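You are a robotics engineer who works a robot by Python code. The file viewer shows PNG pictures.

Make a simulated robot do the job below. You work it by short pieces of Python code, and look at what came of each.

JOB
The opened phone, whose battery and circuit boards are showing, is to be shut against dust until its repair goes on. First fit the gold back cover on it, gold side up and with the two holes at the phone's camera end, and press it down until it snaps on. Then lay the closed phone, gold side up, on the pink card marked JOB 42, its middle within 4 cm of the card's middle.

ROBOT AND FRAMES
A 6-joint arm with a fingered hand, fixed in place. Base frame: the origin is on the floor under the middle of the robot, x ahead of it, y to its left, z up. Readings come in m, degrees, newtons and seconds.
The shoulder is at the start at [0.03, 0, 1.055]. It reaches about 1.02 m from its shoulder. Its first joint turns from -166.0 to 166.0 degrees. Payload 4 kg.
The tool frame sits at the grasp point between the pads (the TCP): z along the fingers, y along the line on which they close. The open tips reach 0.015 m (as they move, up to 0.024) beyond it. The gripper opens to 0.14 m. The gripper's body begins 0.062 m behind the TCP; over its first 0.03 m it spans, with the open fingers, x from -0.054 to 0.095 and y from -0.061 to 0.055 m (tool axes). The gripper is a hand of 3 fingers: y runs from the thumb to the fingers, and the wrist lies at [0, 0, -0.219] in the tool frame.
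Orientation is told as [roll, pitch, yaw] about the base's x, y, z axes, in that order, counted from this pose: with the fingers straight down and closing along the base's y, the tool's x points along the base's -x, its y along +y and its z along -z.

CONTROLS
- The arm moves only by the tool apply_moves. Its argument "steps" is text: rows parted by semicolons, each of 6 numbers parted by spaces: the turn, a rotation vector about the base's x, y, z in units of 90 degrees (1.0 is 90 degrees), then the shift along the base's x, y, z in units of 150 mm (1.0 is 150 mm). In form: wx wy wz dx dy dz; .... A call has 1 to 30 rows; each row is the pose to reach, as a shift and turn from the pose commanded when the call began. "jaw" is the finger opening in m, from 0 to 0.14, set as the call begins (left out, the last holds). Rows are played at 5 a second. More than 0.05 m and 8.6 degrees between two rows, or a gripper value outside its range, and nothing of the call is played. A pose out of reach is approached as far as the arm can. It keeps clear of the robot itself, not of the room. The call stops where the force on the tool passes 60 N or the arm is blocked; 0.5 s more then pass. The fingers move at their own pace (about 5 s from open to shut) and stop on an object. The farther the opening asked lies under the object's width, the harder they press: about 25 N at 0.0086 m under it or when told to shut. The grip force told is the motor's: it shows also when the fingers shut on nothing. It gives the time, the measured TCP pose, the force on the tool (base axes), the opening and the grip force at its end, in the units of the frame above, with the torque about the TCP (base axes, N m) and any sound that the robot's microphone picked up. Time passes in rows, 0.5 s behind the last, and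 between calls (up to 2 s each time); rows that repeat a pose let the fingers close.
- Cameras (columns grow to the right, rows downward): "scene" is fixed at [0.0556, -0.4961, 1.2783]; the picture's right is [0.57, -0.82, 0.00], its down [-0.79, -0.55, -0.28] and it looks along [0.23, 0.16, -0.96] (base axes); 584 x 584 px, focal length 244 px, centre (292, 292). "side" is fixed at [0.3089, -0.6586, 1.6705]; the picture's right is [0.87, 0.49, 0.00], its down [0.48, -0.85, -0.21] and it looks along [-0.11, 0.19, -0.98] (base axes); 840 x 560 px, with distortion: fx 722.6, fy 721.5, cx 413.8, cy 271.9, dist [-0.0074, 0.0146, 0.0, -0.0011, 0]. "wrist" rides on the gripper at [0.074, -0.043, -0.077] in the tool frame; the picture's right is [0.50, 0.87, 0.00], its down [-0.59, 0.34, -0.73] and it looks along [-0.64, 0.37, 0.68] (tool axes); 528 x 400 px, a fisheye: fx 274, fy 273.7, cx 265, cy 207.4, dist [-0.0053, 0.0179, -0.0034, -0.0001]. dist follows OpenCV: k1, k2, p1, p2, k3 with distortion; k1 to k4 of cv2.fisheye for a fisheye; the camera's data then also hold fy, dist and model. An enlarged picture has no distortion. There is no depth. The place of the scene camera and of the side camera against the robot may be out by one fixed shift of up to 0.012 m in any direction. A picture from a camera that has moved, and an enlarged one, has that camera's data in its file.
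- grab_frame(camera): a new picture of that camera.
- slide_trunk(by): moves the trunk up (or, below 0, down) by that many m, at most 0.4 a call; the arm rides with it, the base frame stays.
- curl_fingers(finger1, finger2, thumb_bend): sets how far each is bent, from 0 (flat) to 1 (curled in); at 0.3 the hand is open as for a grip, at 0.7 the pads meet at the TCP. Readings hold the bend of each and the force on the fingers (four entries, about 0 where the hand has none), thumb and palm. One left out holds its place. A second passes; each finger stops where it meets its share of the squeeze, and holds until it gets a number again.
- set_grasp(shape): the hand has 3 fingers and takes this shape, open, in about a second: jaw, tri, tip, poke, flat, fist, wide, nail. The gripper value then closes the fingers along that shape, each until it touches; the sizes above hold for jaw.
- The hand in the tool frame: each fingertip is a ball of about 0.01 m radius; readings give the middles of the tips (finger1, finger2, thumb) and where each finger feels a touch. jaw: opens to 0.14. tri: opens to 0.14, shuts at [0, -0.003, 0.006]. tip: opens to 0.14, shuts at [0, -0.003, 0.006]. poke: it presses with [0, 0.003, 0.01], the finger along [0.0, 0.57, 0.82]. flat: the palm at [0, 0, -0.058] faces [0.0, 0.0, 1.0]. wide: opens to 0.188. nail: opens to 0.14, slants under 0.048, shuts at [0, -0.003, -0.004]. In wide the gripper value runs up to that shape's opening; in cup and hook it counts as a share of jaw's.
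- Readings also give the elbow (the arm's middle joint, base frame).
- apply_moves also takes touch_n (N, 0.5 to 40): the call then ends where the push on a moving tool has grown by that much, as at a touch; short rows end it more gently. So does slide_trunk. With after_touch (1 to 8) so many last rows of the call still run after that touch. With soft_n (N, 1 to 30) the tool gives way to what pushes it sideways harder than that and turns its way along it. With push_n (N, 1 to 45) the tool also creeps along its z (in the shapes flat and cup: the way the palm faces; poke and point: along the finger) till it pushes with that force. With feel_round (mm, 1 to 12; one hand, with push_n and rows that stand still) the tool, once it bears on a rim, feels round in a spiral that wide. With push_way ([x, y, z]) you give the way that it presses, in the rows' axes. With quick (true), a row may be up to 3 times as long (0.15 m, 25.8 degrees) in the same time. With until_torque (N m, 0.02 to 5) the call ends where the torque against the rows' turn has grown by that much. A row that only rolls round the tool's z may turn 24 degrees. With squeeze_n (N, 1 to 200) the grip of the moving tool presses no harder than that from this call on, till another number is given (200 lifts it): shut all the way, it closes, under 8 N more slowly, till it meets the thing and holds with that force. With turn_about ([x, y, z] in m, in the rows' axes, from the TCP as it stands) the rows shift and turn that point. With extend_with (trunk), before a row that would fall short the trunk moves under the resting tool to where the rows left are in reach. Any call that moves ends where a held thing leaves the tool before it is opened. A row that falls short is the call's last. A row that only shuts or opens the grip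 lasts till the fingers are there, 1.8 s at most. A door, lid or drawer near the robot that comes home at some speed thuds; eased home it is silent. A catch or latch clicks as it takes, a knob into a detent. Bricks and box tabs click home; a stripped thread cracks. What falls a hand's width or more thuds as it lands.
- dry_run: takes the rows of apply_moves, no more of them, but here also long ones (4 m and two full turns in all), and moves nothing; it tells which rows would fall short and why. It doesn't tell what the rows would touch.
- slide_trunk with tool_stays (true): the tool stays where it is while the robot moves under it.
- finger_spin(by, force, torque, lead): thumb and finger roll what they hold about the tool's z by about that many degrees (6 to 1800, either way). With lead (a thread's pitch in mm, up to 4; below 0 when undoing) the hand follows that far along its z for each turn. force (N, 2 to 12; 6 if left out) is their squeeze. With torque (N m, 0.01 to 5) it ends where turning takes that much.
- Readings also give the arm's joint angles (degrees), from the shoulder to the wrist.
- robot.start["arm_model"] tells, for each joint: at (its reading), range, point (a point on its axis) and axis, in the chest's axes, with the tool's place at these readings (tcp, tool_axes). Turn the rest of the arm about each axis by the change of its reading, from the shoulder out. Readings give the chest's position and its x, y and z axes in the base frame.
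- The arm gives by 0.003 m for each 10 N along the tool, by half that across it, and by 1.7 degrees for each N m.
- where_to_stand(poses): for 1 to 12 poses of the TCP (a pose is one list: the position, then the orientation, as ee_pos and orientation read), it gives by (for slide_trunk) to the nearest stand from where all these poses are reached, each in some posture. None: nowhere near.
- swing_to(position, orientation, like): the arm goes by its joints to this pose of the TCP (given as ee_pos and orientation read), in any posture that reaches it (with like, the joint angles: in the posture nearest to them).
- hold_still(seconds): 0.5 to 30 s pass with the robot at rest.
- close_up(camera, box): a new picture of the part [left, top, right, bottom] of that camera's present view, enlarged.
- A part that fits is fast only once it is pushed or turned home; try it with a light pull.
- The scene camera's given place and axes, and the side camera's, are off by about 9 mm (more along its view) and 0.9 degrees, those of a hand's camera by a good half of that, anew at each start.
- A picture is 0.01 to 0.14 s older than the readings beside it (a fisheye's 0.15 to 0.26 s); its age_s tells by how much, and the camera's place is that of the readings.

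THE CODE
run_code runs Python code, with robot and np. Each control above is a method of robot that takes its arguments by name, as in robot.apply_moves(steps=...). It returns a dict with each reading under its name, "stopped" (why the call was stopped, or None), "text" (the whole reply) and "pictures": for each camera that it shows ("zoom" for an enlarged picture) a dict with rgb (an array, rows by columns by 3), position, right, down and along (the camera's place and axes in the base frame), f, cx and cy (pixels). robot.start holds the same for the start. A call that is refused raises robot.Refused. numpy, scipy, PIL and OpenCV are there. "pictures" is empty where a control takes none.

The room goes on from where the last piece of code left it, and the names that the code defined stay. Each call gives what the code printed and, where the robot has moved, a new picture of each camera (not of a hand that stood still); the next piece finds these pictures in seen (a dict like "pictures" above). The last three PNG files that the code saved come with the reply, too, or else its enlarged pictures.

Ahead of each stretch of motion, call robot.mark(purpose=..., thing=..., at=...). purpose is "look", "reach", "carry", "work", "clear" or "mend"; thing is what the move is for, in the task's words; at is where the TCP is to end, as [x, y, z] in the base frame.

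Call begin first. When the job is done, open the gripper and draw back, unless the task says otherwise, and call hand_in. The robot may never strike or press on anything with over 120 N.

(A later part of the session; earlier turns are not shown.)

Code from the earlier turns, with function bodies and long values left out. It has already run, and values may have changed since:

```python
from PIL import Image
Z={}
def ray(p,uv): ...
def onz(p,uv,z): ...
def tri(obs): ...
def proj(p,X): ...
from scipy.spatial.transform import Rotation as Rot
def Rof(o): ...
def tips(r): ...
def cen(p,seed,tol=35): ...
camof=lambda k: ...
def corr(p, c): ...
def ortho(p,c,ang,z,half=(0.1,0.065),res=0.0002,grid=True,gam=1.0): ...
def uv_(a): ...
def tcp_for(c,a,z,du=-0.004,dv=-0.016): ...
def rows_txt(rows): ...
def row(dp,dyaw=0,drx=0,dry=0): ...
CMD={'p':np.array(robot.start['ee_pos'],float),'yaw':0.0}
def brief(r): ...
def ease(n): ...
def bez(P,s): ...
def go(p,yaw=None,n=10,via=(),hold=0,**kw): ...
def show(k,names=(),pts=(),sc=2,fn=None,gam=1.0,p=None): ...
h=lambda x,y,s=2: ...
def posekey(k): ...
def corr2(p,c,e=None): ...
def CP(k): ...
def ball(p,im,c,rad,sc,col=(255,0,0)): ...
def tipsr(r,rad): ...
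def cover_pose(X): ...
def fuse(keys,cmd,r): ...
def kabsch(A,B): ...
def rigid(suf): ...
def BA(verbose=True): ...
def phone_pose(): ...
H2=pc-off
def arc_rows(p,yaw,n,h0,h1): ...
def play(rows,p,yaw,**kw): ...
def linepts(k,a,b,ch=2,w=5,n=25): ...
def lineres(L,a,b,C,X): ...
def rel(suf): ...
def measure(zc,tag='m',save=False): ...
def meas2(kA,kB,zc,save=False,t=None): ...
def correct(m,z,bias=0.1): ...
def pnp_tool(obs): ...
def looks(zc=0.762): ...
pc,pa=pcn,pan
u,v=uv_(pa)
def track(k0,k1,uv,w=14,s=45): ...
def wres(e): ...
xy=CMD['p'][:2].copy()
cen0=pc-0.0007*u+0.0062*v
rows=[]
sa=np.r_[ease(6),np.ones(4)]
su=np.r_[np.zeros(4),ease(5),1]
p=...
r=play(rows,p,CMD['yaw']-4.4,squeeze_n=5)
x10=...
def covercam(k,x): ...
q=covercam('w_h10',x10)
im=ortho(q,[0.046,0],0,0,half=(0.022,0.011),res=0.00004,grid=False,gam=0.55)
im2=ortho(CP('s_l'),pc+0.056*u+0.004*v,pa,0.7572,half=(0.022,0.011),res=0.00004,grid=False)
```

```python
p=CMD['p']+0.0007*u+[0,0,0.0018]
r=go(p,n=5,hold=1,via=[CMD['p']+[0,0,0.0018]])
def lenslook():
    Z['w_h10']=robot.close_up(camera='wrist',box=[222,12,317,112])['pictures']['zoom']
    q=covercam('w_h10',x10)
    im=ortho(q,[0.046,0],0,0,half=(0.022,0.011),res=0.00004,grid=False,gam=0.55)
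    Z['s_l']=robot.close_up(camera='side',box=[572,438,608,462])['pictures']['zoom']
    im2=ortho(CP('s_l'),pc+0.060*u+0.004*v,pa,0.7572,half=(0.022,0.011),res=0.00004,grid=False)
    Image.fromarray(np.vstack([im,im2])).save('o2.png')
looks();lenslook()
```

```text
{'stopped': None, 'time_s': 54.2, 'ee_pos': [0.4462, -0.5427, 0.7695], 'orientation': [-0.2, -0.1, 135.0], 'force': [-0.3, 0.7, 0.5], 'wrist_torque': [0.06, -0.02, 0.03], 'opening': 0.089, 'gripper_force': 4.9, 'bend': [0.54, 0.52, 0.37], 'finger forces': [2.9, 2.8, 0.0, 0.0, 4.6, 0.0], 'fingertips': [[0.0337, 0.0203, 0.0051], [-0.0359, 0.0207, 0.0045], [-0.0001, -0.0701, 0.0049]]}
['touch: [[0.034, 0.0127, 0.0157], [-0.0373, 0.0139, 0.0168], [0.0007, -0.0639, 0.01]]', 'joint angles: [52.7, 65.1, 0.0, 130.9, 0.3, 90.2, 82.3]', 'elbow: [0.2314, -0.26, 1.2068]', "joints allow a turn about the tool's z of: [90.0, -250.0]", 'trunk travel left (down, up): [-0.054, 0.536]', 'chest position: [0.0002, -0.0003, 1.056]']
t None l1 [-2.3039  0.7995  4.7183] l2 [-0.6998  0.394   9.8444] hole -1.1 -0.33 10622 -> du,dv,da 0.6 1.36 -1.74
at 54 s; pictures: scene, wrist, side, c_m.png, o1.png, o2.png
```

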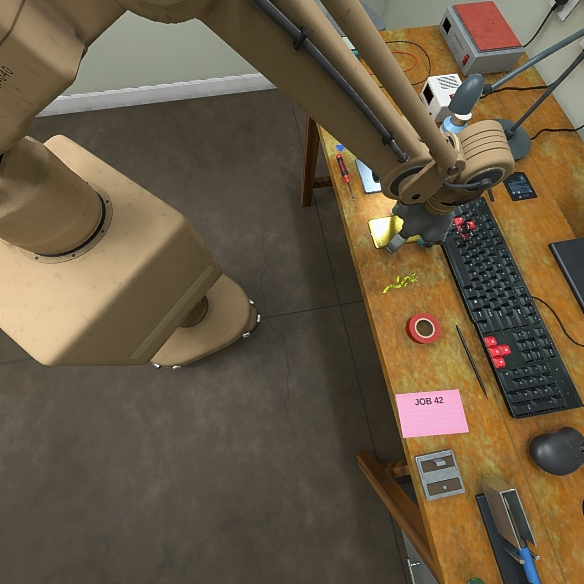

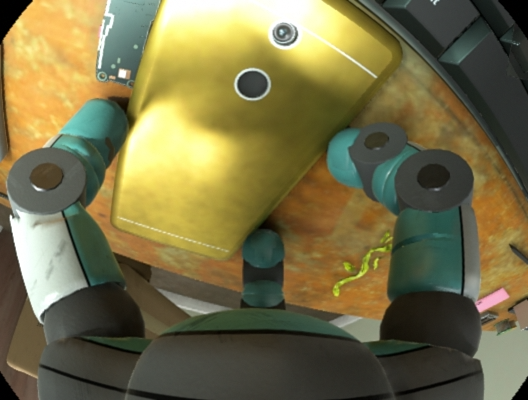

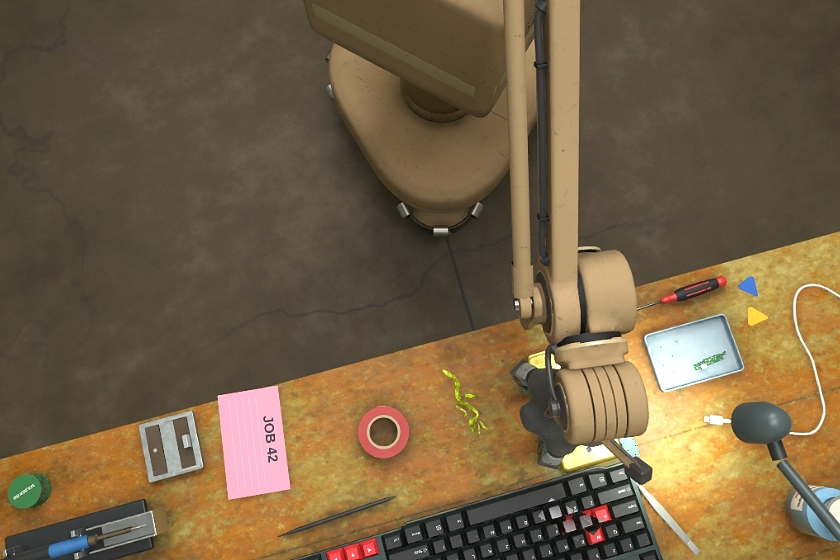

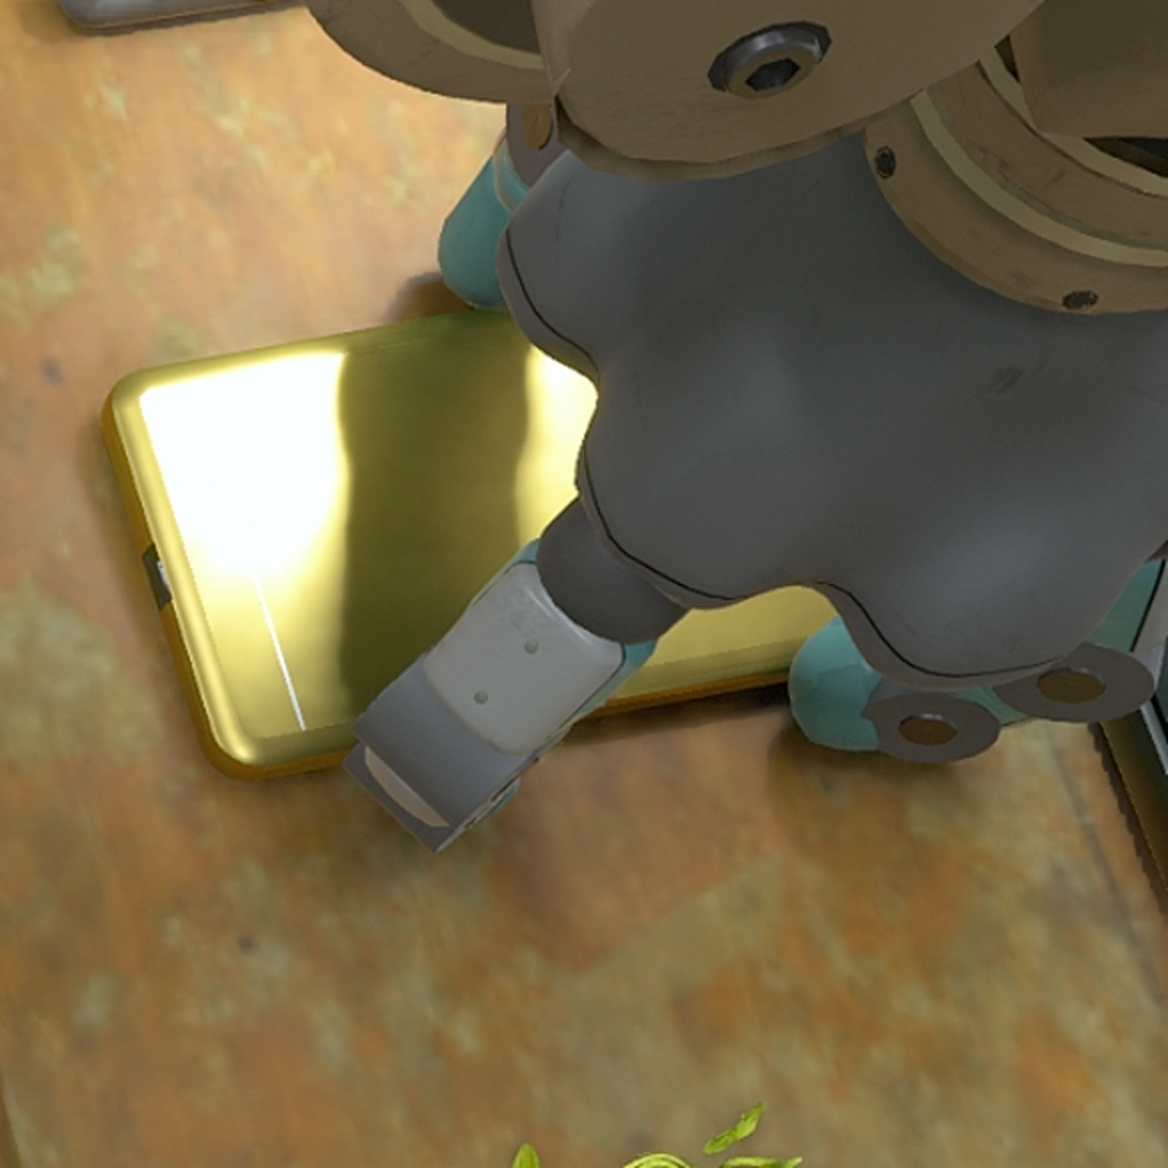

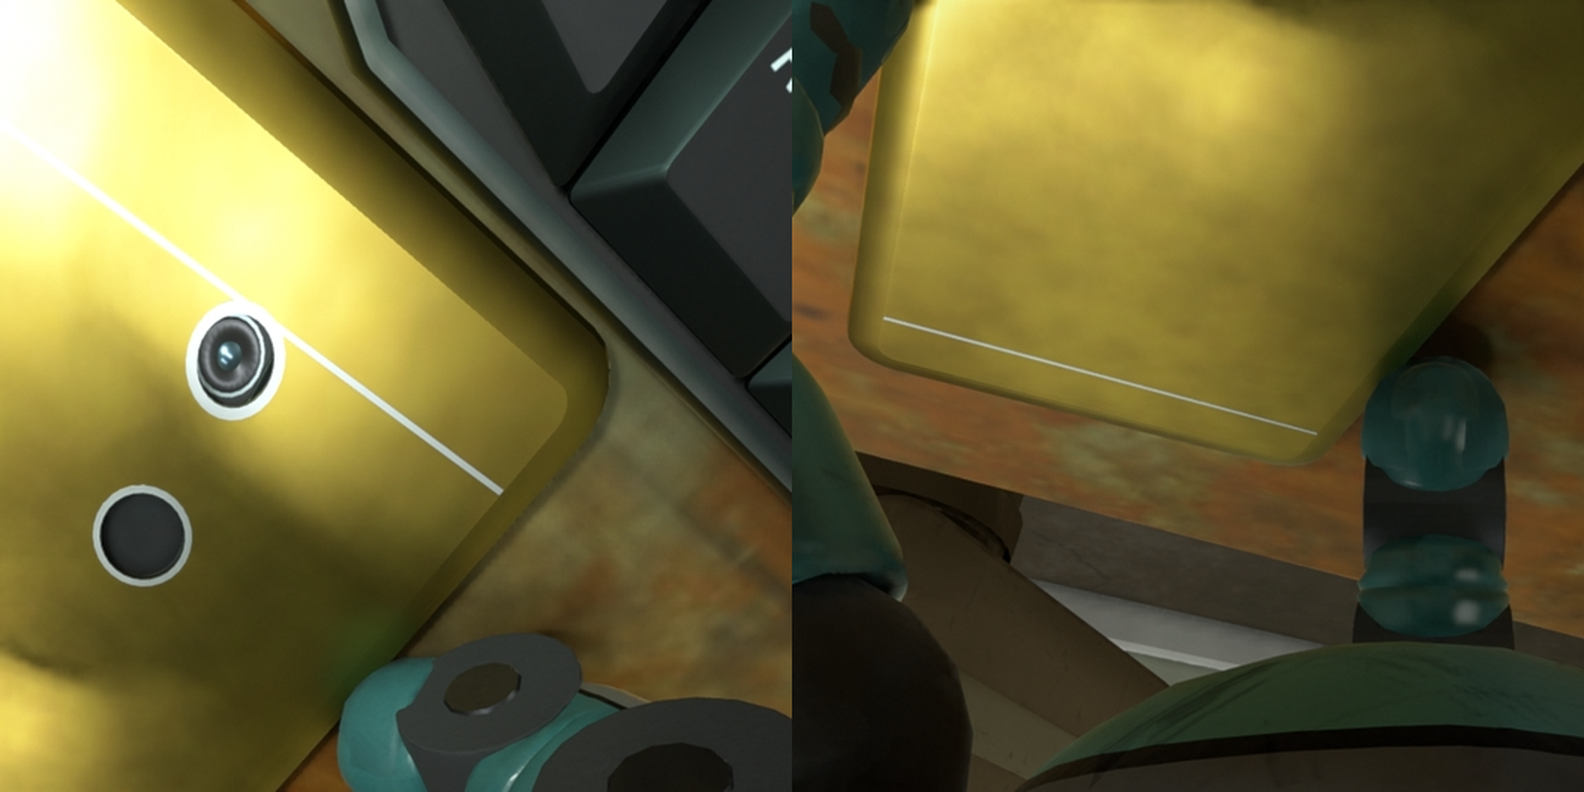

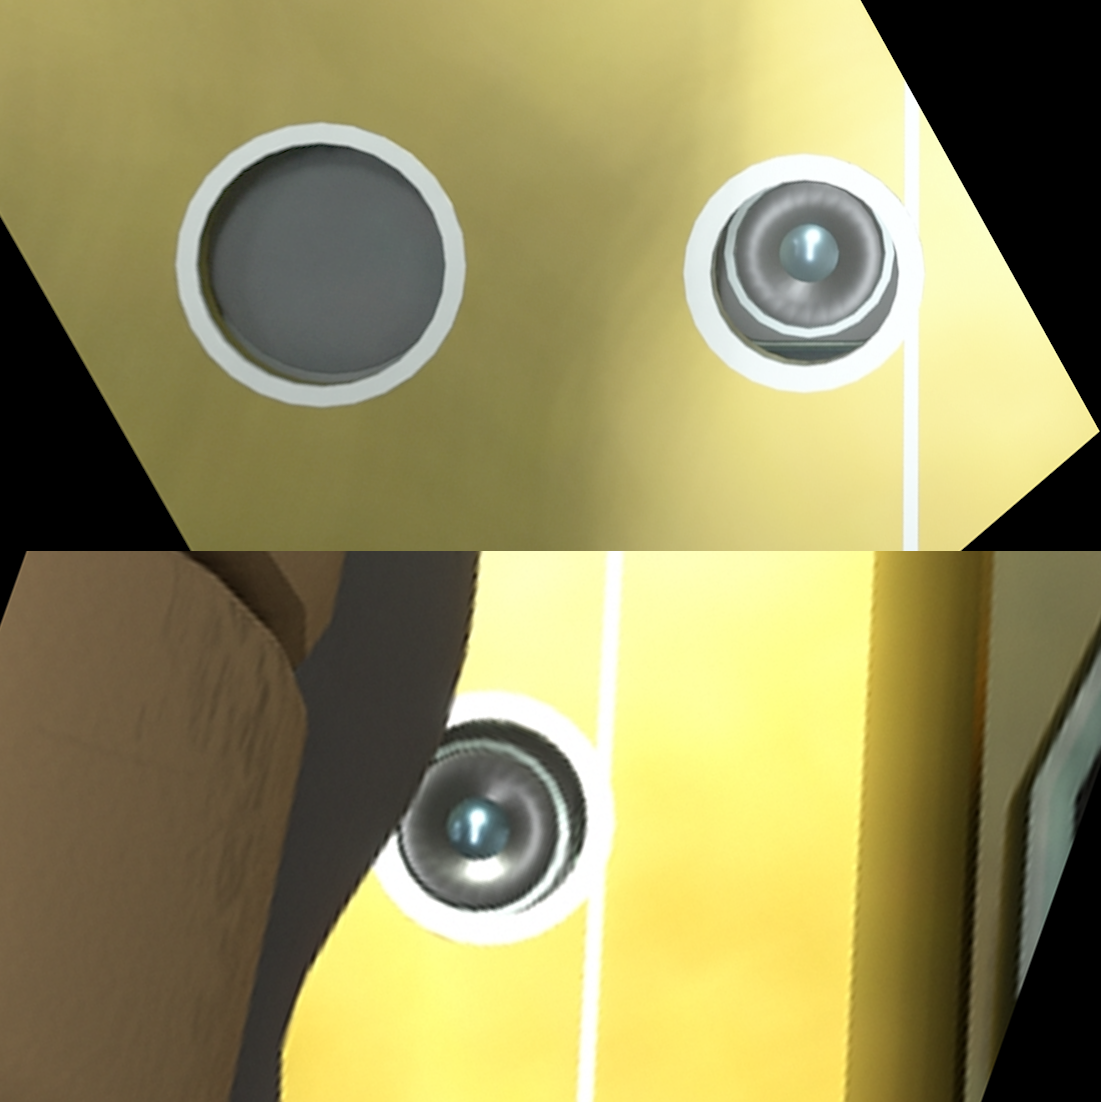

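```python
x11=pnp_tool([('hole','w_a7',h(142,536,1.5)),('camhole','w_a7',h(235.5,360.5,1.5)),('l1b','w_a7',h(501.5,493,1.5)),('l2a','w_b7',h(884-792,318,1.5)),('l2b','w_b7',h(1317-792,434,1.5))])
ut,vt=uv_(CMD['yaw']+180)
PC=CMD['p']+x11[3]*ut+x11[4]*vt;PA=CMD['yaw']+180+np.degrees(x11[2]);print(CMD,PC,PA,(PC-pc)@u,(PC-pc)@v,PA-pa)
robot.mark(purpose='clear',thing='gold back cover',at=[float(x) for x in CMD['p']+[0,0,0.013]])
r=robot.curl_fingers(finger1=0.49,finger2=0.48,thumb_bend=0.34);brief(r)
if max(r['finger forces'])<0.6:
    PR=PC-0.003*vt;PR[2]=0.7745
    robot.mark(purpose='reach',thing='gold back cover',at=[float(x) for x in PR])
    r=go(CMD['p']+[0,0,0.013],n=4)
    p=PR.copy();p[2]=0.779
    r=go(p,n=12,via=[PR+[0,0,0.010]],jaw=0.04)
looks(0.7585)
```

```text
tilt/turn [ 1.6192 -0.3855  1.4985] pos mm [ 2.4075 25.1452 -9.3566] res 0.93574565245342
{'p': array([ 0.4455, -0.5429,  0.7702]), 'yaw': np.float64(-225.09345079101277)} [ 0.465  -0.5268  0.7702] -43.59494793778951 0.0018496828584179477 0.0064302713008228705 -2.921233794857905
{'stopped': None, 'time_s': 55.5, 'ee_pos': [0.4465, -0.5427, 0.7692], 'orientation': [-0.1, -0.1, 134.9], 'force': [0.7, -0.5, 0.0], 'wrist_torque': [0.02, -0.01, 0.0], 'opening': 0.0901, 'gripper_force': 0.1, 'bend': [0.5, 0.49, 0.34], 'finger forces': [0.1, 0.1, 0.0, 0.1, 0.1, 0.0], 'fingertips': [[0.0405, 0.0233, 0.0046], [-0.0425, 0.0242, 0.0053], [0.0003, -0.074, 0.0064]]}
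['mean force: [-0.18, -0.02, 0.45]', 'joint angles: [52.6, 65.1, 0.0, 130.9, 0.2, 90.2, 82.4]', 'elbow: [0.2302, -0.2626, 1.2057]', 'trunk travel left (down, up): [-0.054, 0.536]', 'chest position: [0.0002, -0.0004, 1.056]']
{'stopped': None, 'time_s': 56.6, 'ee_pos': [0.4459, -0.5433, 0.7824], 'orientation': [-0.2, -0.1, 134.9], 'force': [-0.3, 0.5, 0.0], 'wrist_torque': [-0.03, -0.04, -0.01], 'opening': 0.09, 'gripper_force': 0.1, 'bend': [0.49, 0.48, 0.34], 'finger forces': [0.0, 0.0, 0.0, 0.0, 0.0, 0.0], 'fingertips': [[0.0411, 0.0229, 0.0058], [-0.0418, 0.0246, 0.0059], [-0.0003, -0.0738, 0.0048]]}
['joint angles: [52.7, 63.7, 0.0, 129.8, 0.2, 90.2, 82.3]', 'elbow: [0.228, -0.2605, 1.2138]', "joints allow a turn about the tool's z of: [90.0, -250.0]", 'trunk travel left (down, up): [-0.054, 0.536]', 'chest position: [0.0002, -0.0005, 1.056]']
{'stopped': None, 'time_s': 60.8, 'ee_pos': [0.4624, -0.5291, 0.7779], 'orientation': [-0.1, -0.1, 134.9], 'force': [-0.4, -0.7, 0.0], 'wrist_torque': [0.0, 0.0, 0.01], 'opening': 0.0393, 'gripper_force': 0.1, 'bend': [0.59, 0.59, 0.58], 'finger forces': [0.0, 0.1, 0.0, 0.1, 0.0, 0.0], 'fingertips': [[0.0259, 0.0145, 0.0061], [-0.0258, 0.0152, 0.0056], [-0.0006, -0.0311, 0.0046]]}
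['joint angles: [50.8, 64.1, 0.0, 130.2, 0.2, 90.2, 84.2]', 'elbow: [0.2366, -0.2545, 1.2164]', "joints allow a turn about the tool's z of: [80.0, -250.0]", 'trunk travel left (down, up): [-0.054, 0.536]', 'chest position: [0.0002, -0.0004, 1.056]']
t None l1 [-2.9125  1.3572 11.2013] l2 [-2.77    0.7999  0.9501] hole 0.34 -0.31 13701 -> du,dv,da 1.08 2.47 -2.86
at 61 s; pictures: scene, wrist, side, o3.png, c_m.png, o1.png
```

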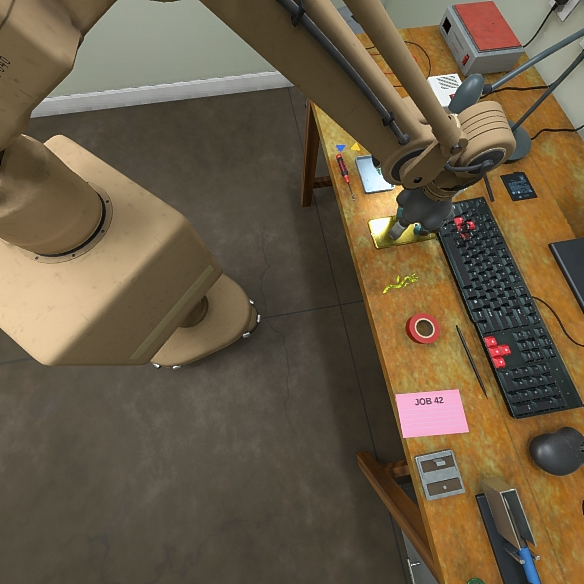

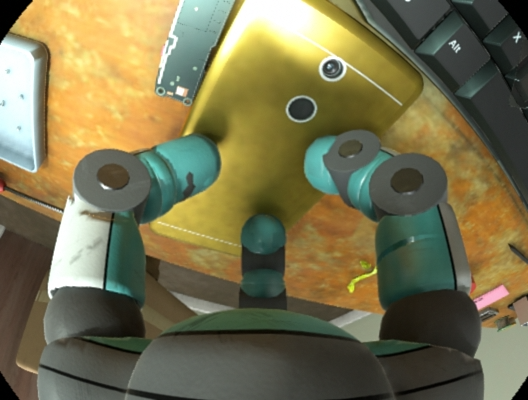

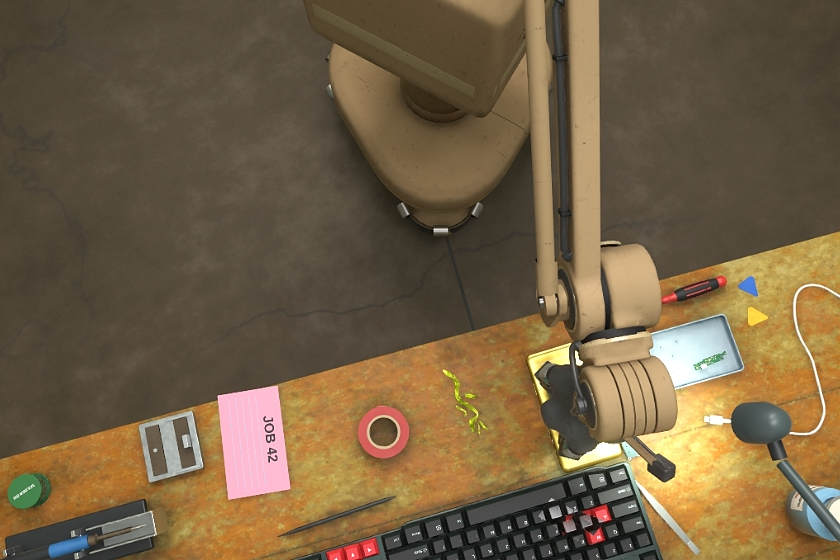

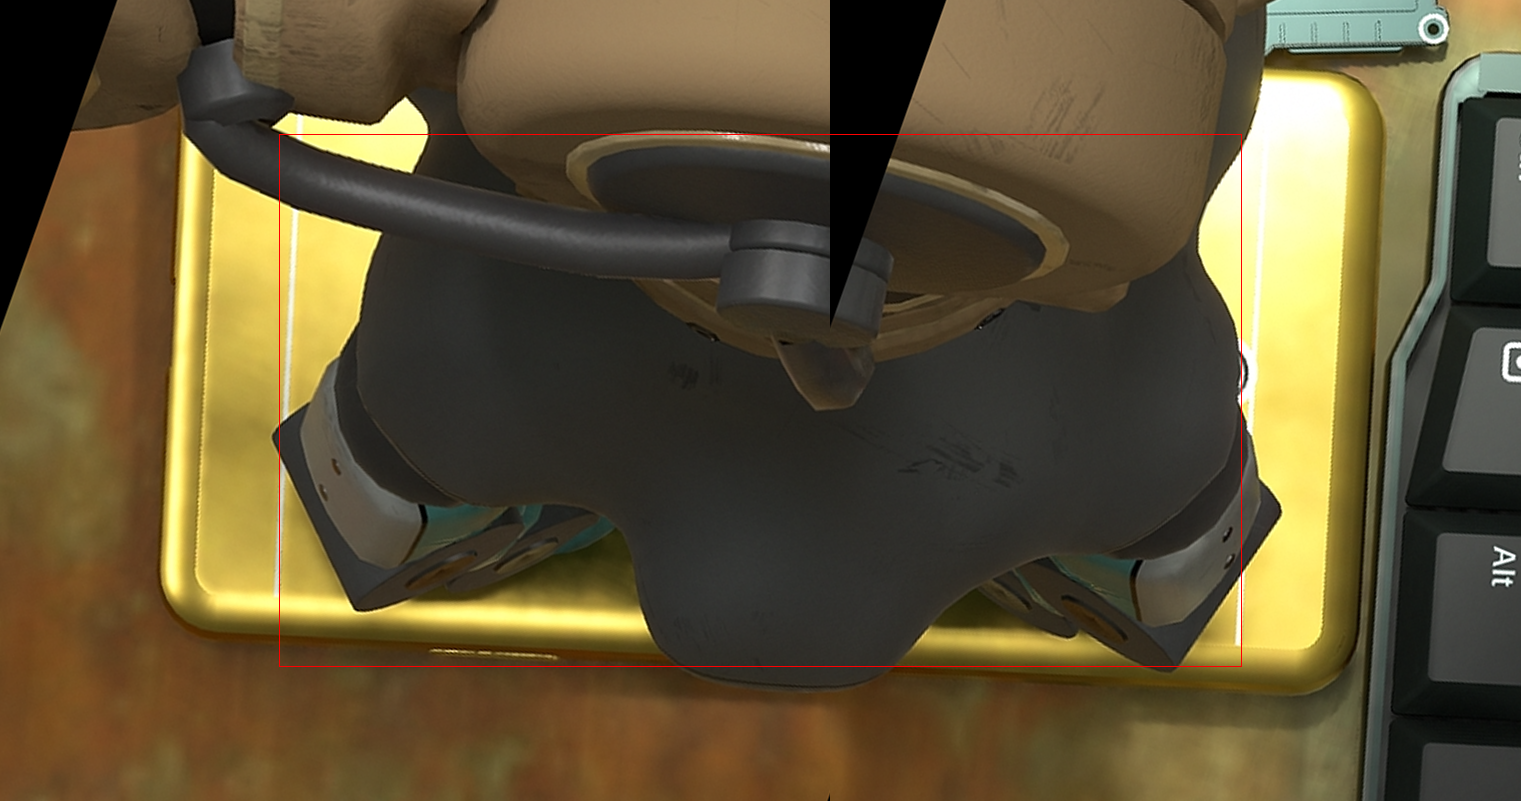

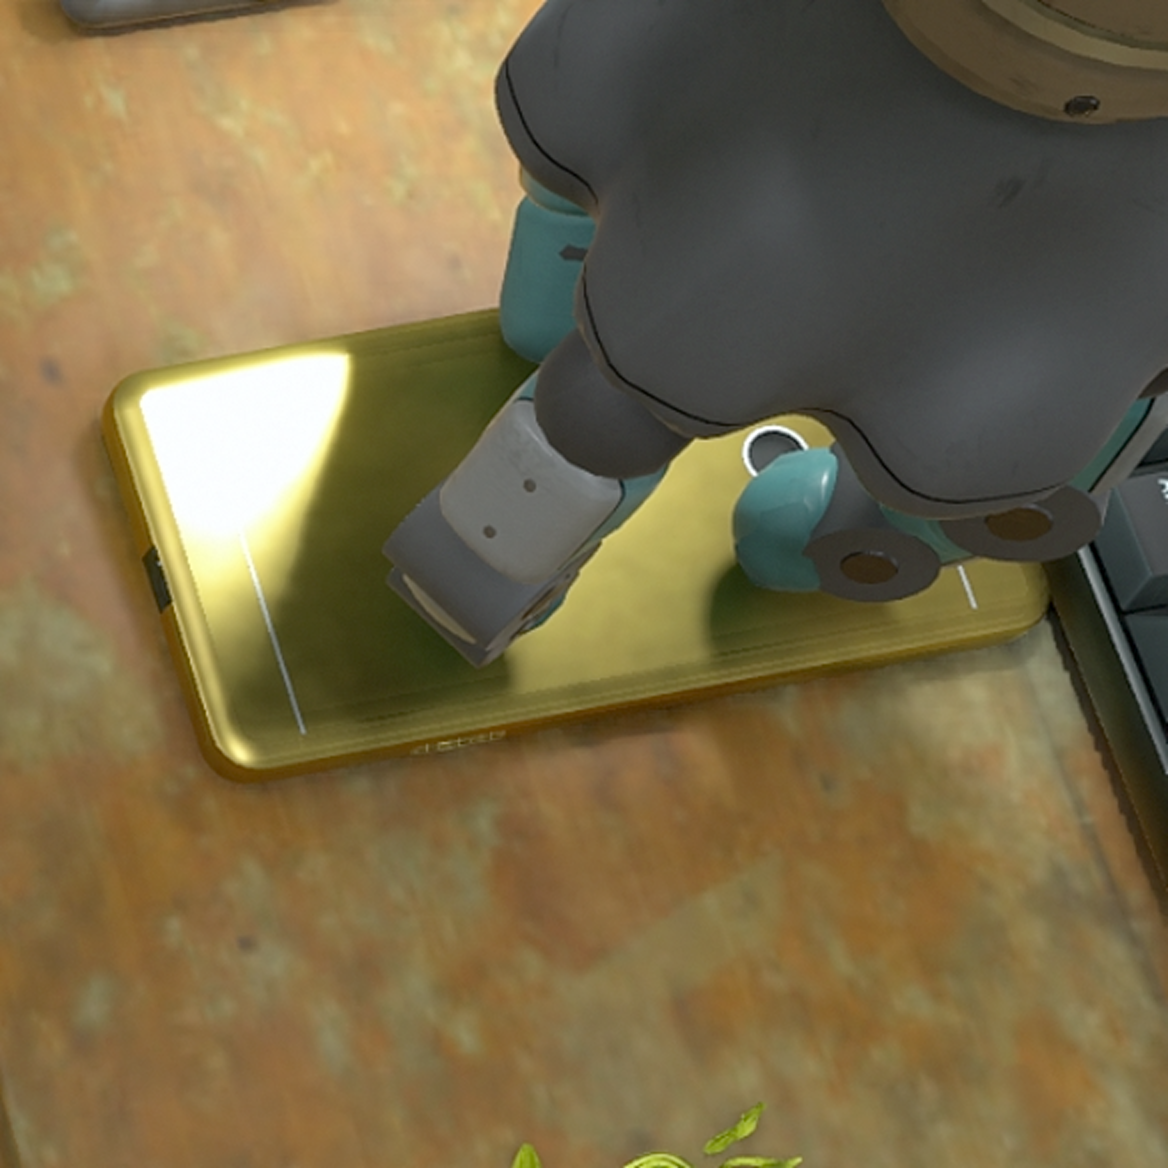

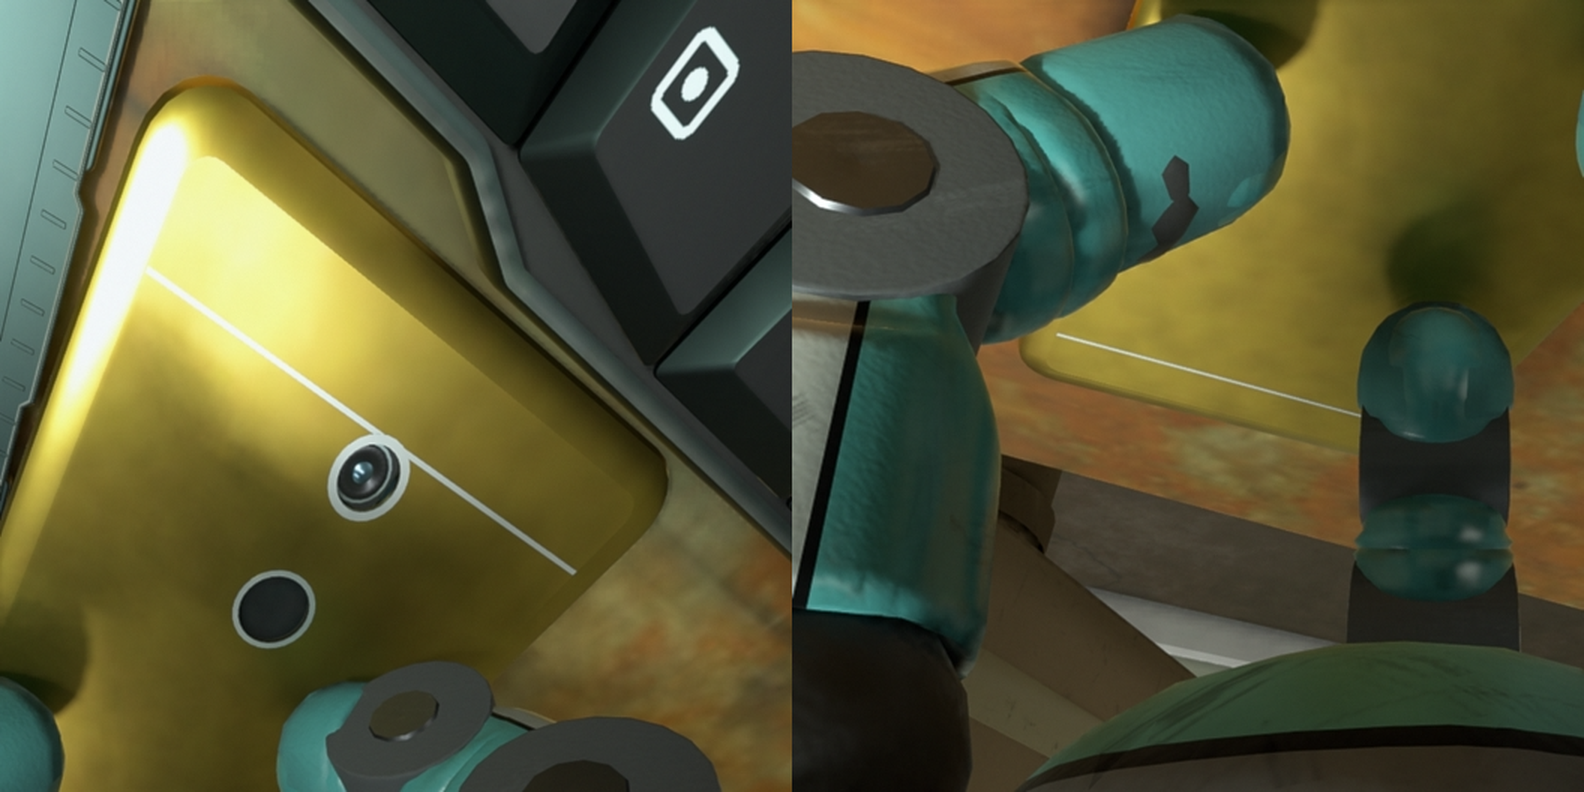

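```python
x12=pnp_tool([('hole','w_a7',h(273.5,610,1.5)),('camhole','w_a7',h(368.5,478.5,1.5)),('l1b','w_a7',h(575.5,573.5,1.5)),('l1a','w_a7',h(147,269,1.5)),('l2a','w_b7',h(1057-792,334,1.5))])
robot.mark(purpose='work',thing='gold back cover',at=[float(x) for x in PR])
p=CMD['p'].copy()
r=go(p-[0,0,0.003],n=3,touch_n=3);CMD['p'][:2]=p[:2]
r=go(CMD['p'].copy(),n=1,hold=8,push_n=25);CMD['p'][:2]=p[:2]
looks(0.7585)
```

```text
tilt/turn [ 2.2493 -0.2587  1.6704] pos mm [ -0.3927   2.6795 -18.2989] res 0.3446921170045698
{'stopped': "stopped in row 3: the force on the tool changed by as much as was asked; the commanded pose now lies on the row's line, as far along as the tool got", 'time_s': 61.8, 'ee_pos': [0.4624, -0.5294, 0.7767], 'orientation': [-0.2, -0.1, 134.9], 'force': [-0.3, -0.5, 0.8], 'wrist_torque': [0.04, -0.03, 0.02], 'opening': 0.0393, 'gripper_force': 0.0, 'bend': [0.59, 0.59, 0.58], 'finger forces': [0.0, 0.0, 0.0, 0.1, 1.3, 0.0], 'fingertips': [[0.0259, 0.0145, 0.0061], [-0.0258, 0.0152, 0.0056], [0.0, -0.0294, 0.0054]]}
['touch: [-, -, [0.0023, -0.0311, 0.0178]]', 'joint angles: [50.8, 64.2, 0.0, 130.2, 0.3, 90.2, 84.2]', 'elbow: [0.239, -0.255, 1.2138]', "joints allow a turn about the tool's z of: [80.0, -250.0]", 'trunk travel left (down, up): [-0.054, 0.536]', 'chest position: [0.0002, -0.0003, 1.056]', "stopped in row 3: the force on the tool changed by as much as was asked; the commanded pose now lies on the row's line, as far along as the tool got"]
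{'stopped': None, 'time_s': 64.1, 'ee_pos': [0.462, -0.528, 0.7759], 'orientation': [-0.4, 0.1, 135.0], 'force': [0.6, 1.0, 24.5], 'wrist_torque': [0.09, -0.19, -0.03], 'opening': 0.0398, 'gripper_force': 0.0, 'bend': [0.59, 0.6, 0.59], 'finger forces': [7.5, 4.1, 0.0, 0.0, 12.1, 0.0], 'fingertips': [[0.026, 0.0151, 0.0056], [-0.0248, 0.0159, 0.0051], [0.0005, -0.0284, 0.0049]]}
['mean force: [2.0, -0.14, 20.39]', 'touch: [[0.0201, 0.0169, 0.0172], [-0.0203, 0.0158, 0.0173], [-0.0006, -0.029, 0.0171]]', 'joint angles: [50.9, 64.5, 0.0, 130.6, 0.5, 89.9, 84.1]', 'elbow: [0.2381, -0.2547, 1.2101]', "joints allow a turn about the tool's z of: [80.0, -250.0]", 'trunk travel left (down, up): [-0.054, 0.536]', 'chest position: [-0.0011, 0.0014, 1.0549]', 'heard: snap']
t None l1 [-2.2804  1.1815  9.9438] l2 [-2.9565  0.1712  3.4595] hole -1.1 -0.19 11078 -> du,dv,da 0.68 2.25 -2.52
at 64 s; pictures: scene, wrist, side, o3.png, c_m.png, o1.png
```

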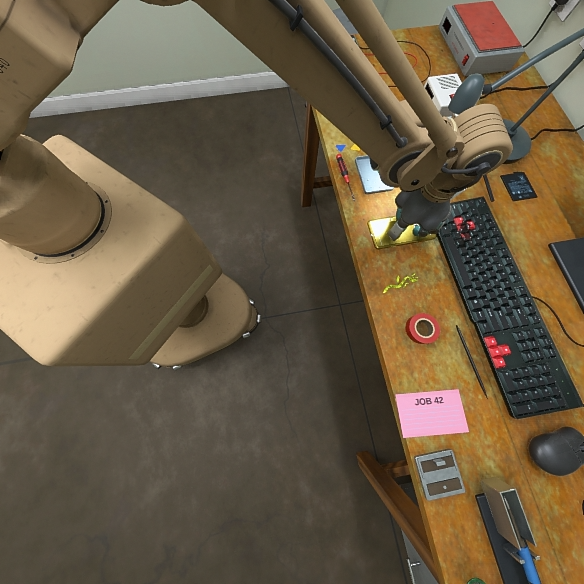

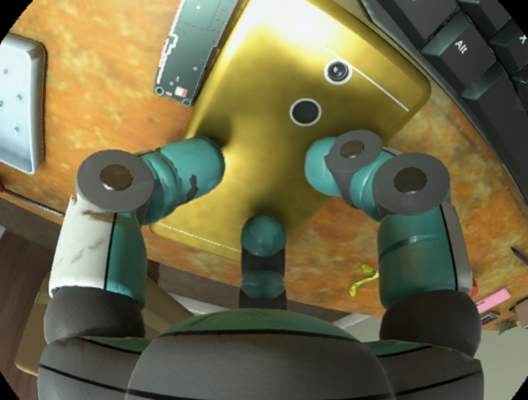

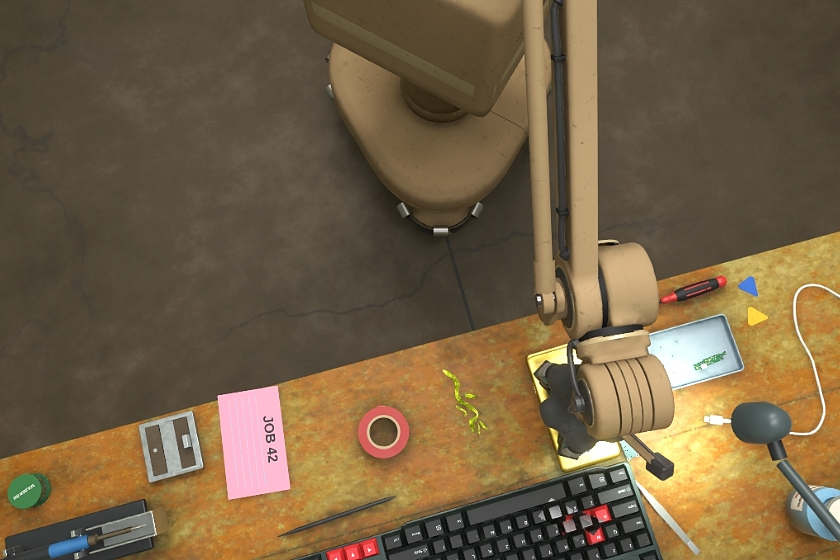

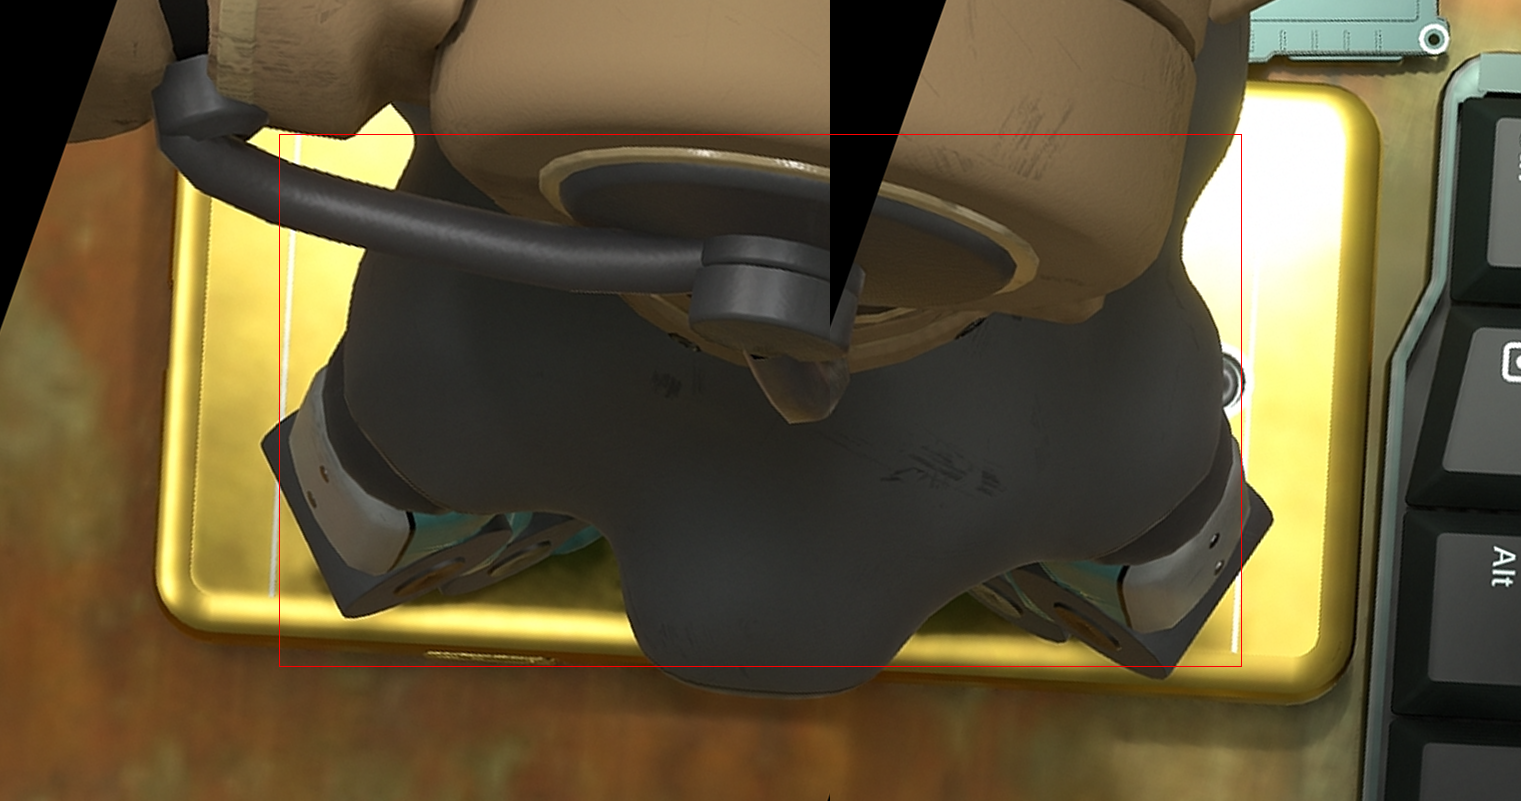

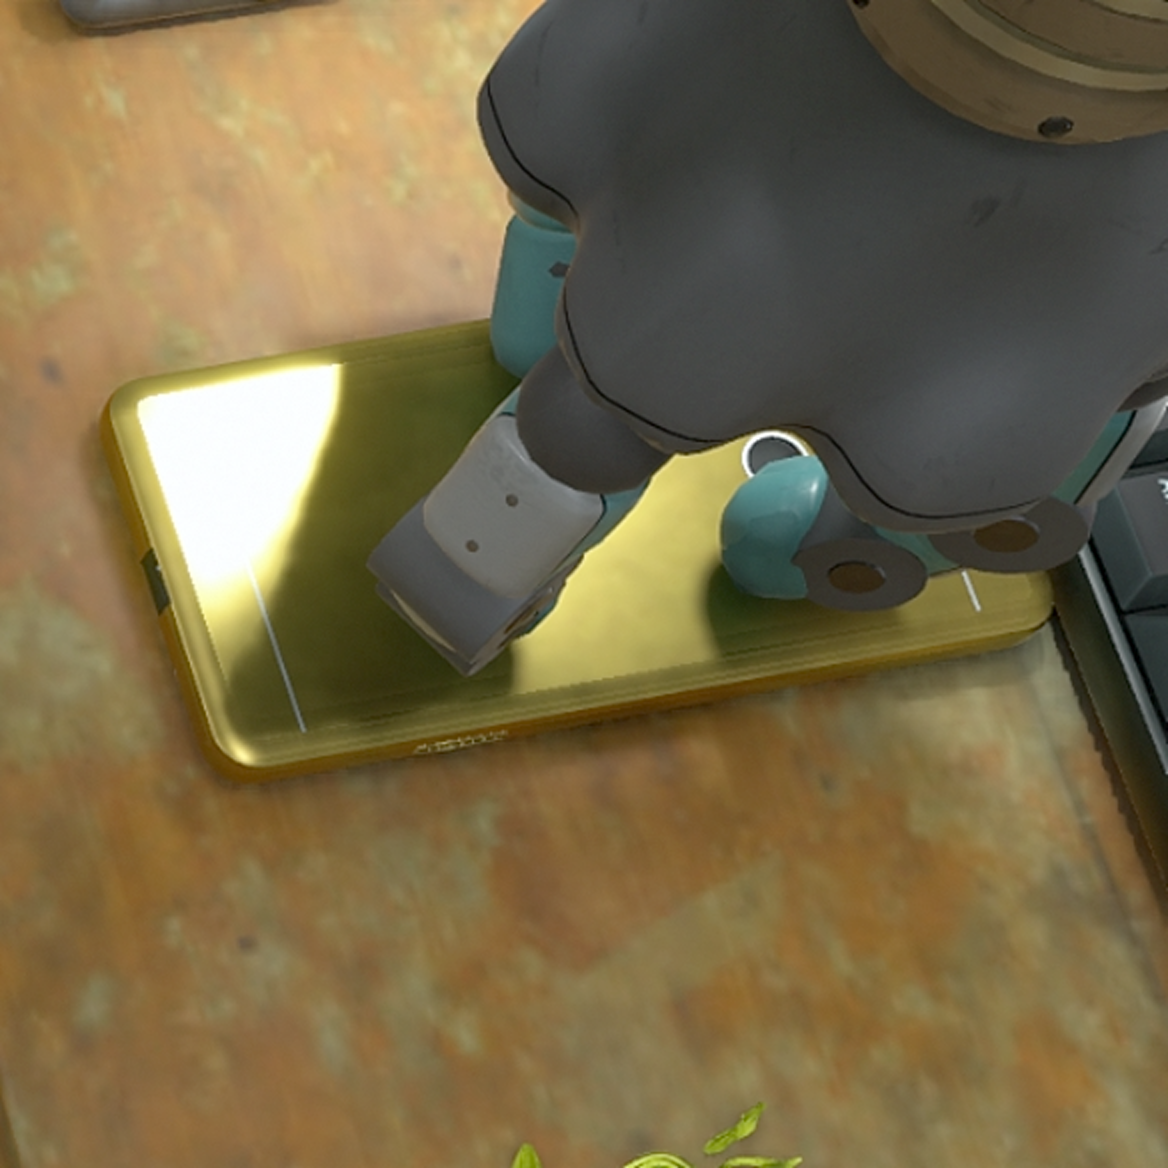

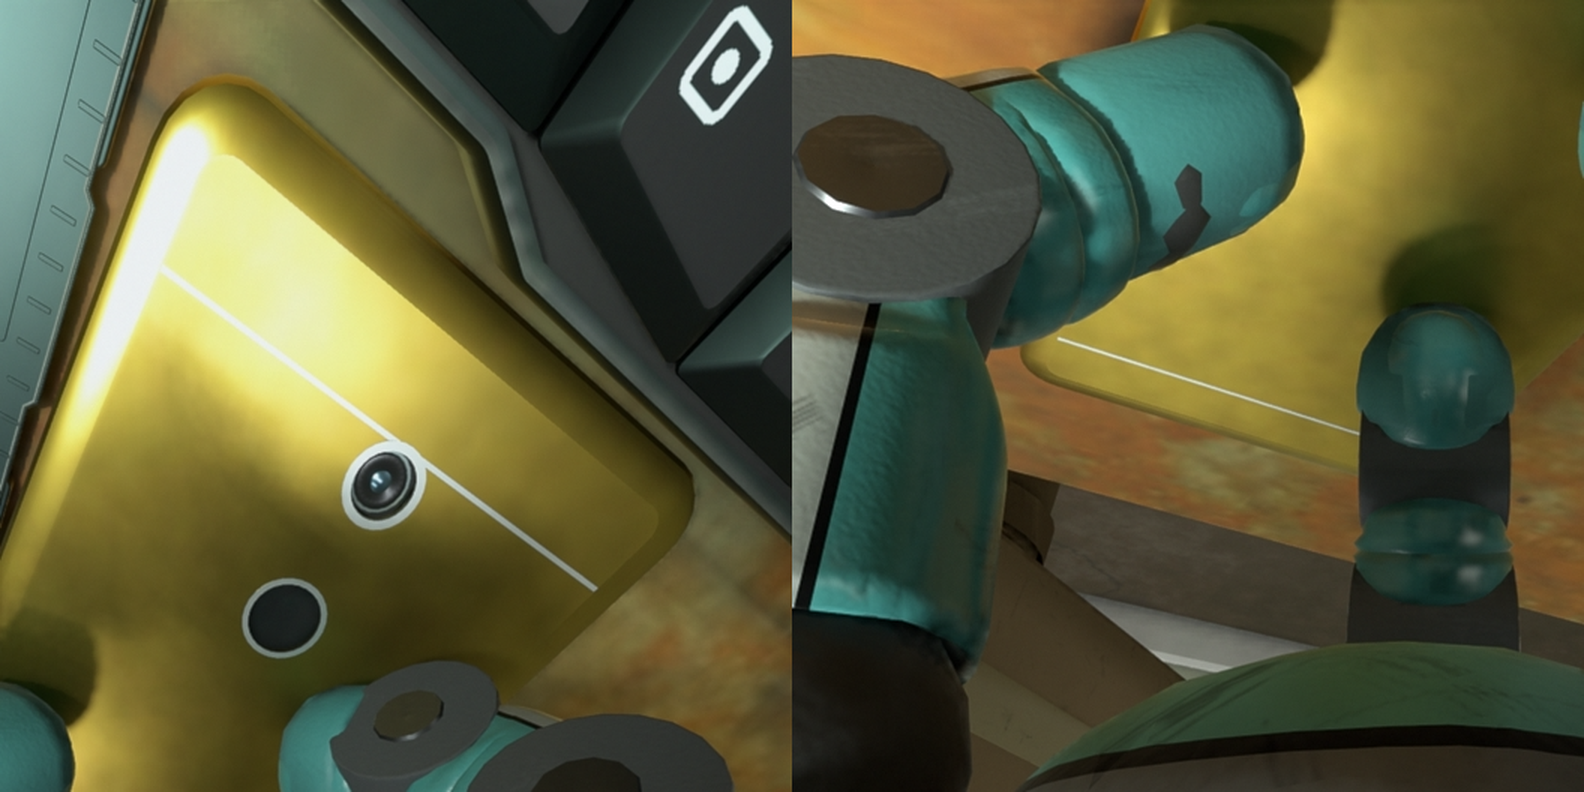

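```python
R13=r
x13=pnp_tool([('hole','w_a7',h(284.5,618.5,1.5)),('camhole','w_a7',h(384,485.5,1.5)),('l1b','w_a7',h(597,590,1.5)),('l1a','w_a7',h(162,268,1.5)),('l2a','w_b7',h(1058-792,338.5,1.5))])
Z['w_c13']=robot.close_up(camera='wrist',box=[140,0,260,125])['pictures']['zoom'];show('w_c13',gam=0.7)
Z['w_c14']=robot.close_up(camera='wrist',box=[165,55,225,120])['pictures']['zoom'];show('w_c14',gam=0.6)
def sidept(k,x,y,z=0.7585): return tuple(proj(CP(k),np.array([pc[0],pc[1],z])+(x-760)*0.000125*u+(400-y)*0.000125*v)[0])
A=tri([(CP('s_Bm'),sidept('s_Bm',271.5,597)),(CP('c_m'),h(304,731))]);B=tri([(CP('s_Am'),sidept('s_Am',1234,653)),(CP('c_m'),h(979,610))]);print(A,B)
d=B[0]-A[0];PA=np.degrees(np.arctan2(d[1],d[0]));up_,vp_=uv_(PA);PC=(A[0]+B[0])/2+0.0333*vp_;print(PC,PA,np.linalg.norm(d))
```

```text
tilt/turn [-0.9339  0.0971  1.2487] pos mm [  0.3016   1.846  -15.4498] res 0.5743210430142085
(array([ 0.397 , -0.5095,  0.7597]), [np.float64(8.496379770979338e-05), np.float64(8.496379770974627e-05)]) (array([ 0.4836, -0.5931,  0.7595]), [np.float64(0.00010801995907509106), np.float64(0.00010801995907523284)])
[ 0.4634 -0.5273  0.7596] -43.974542631417634 0.12036980220571016
at 64 s; pictures: w_c13.png, w_c14.png
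```

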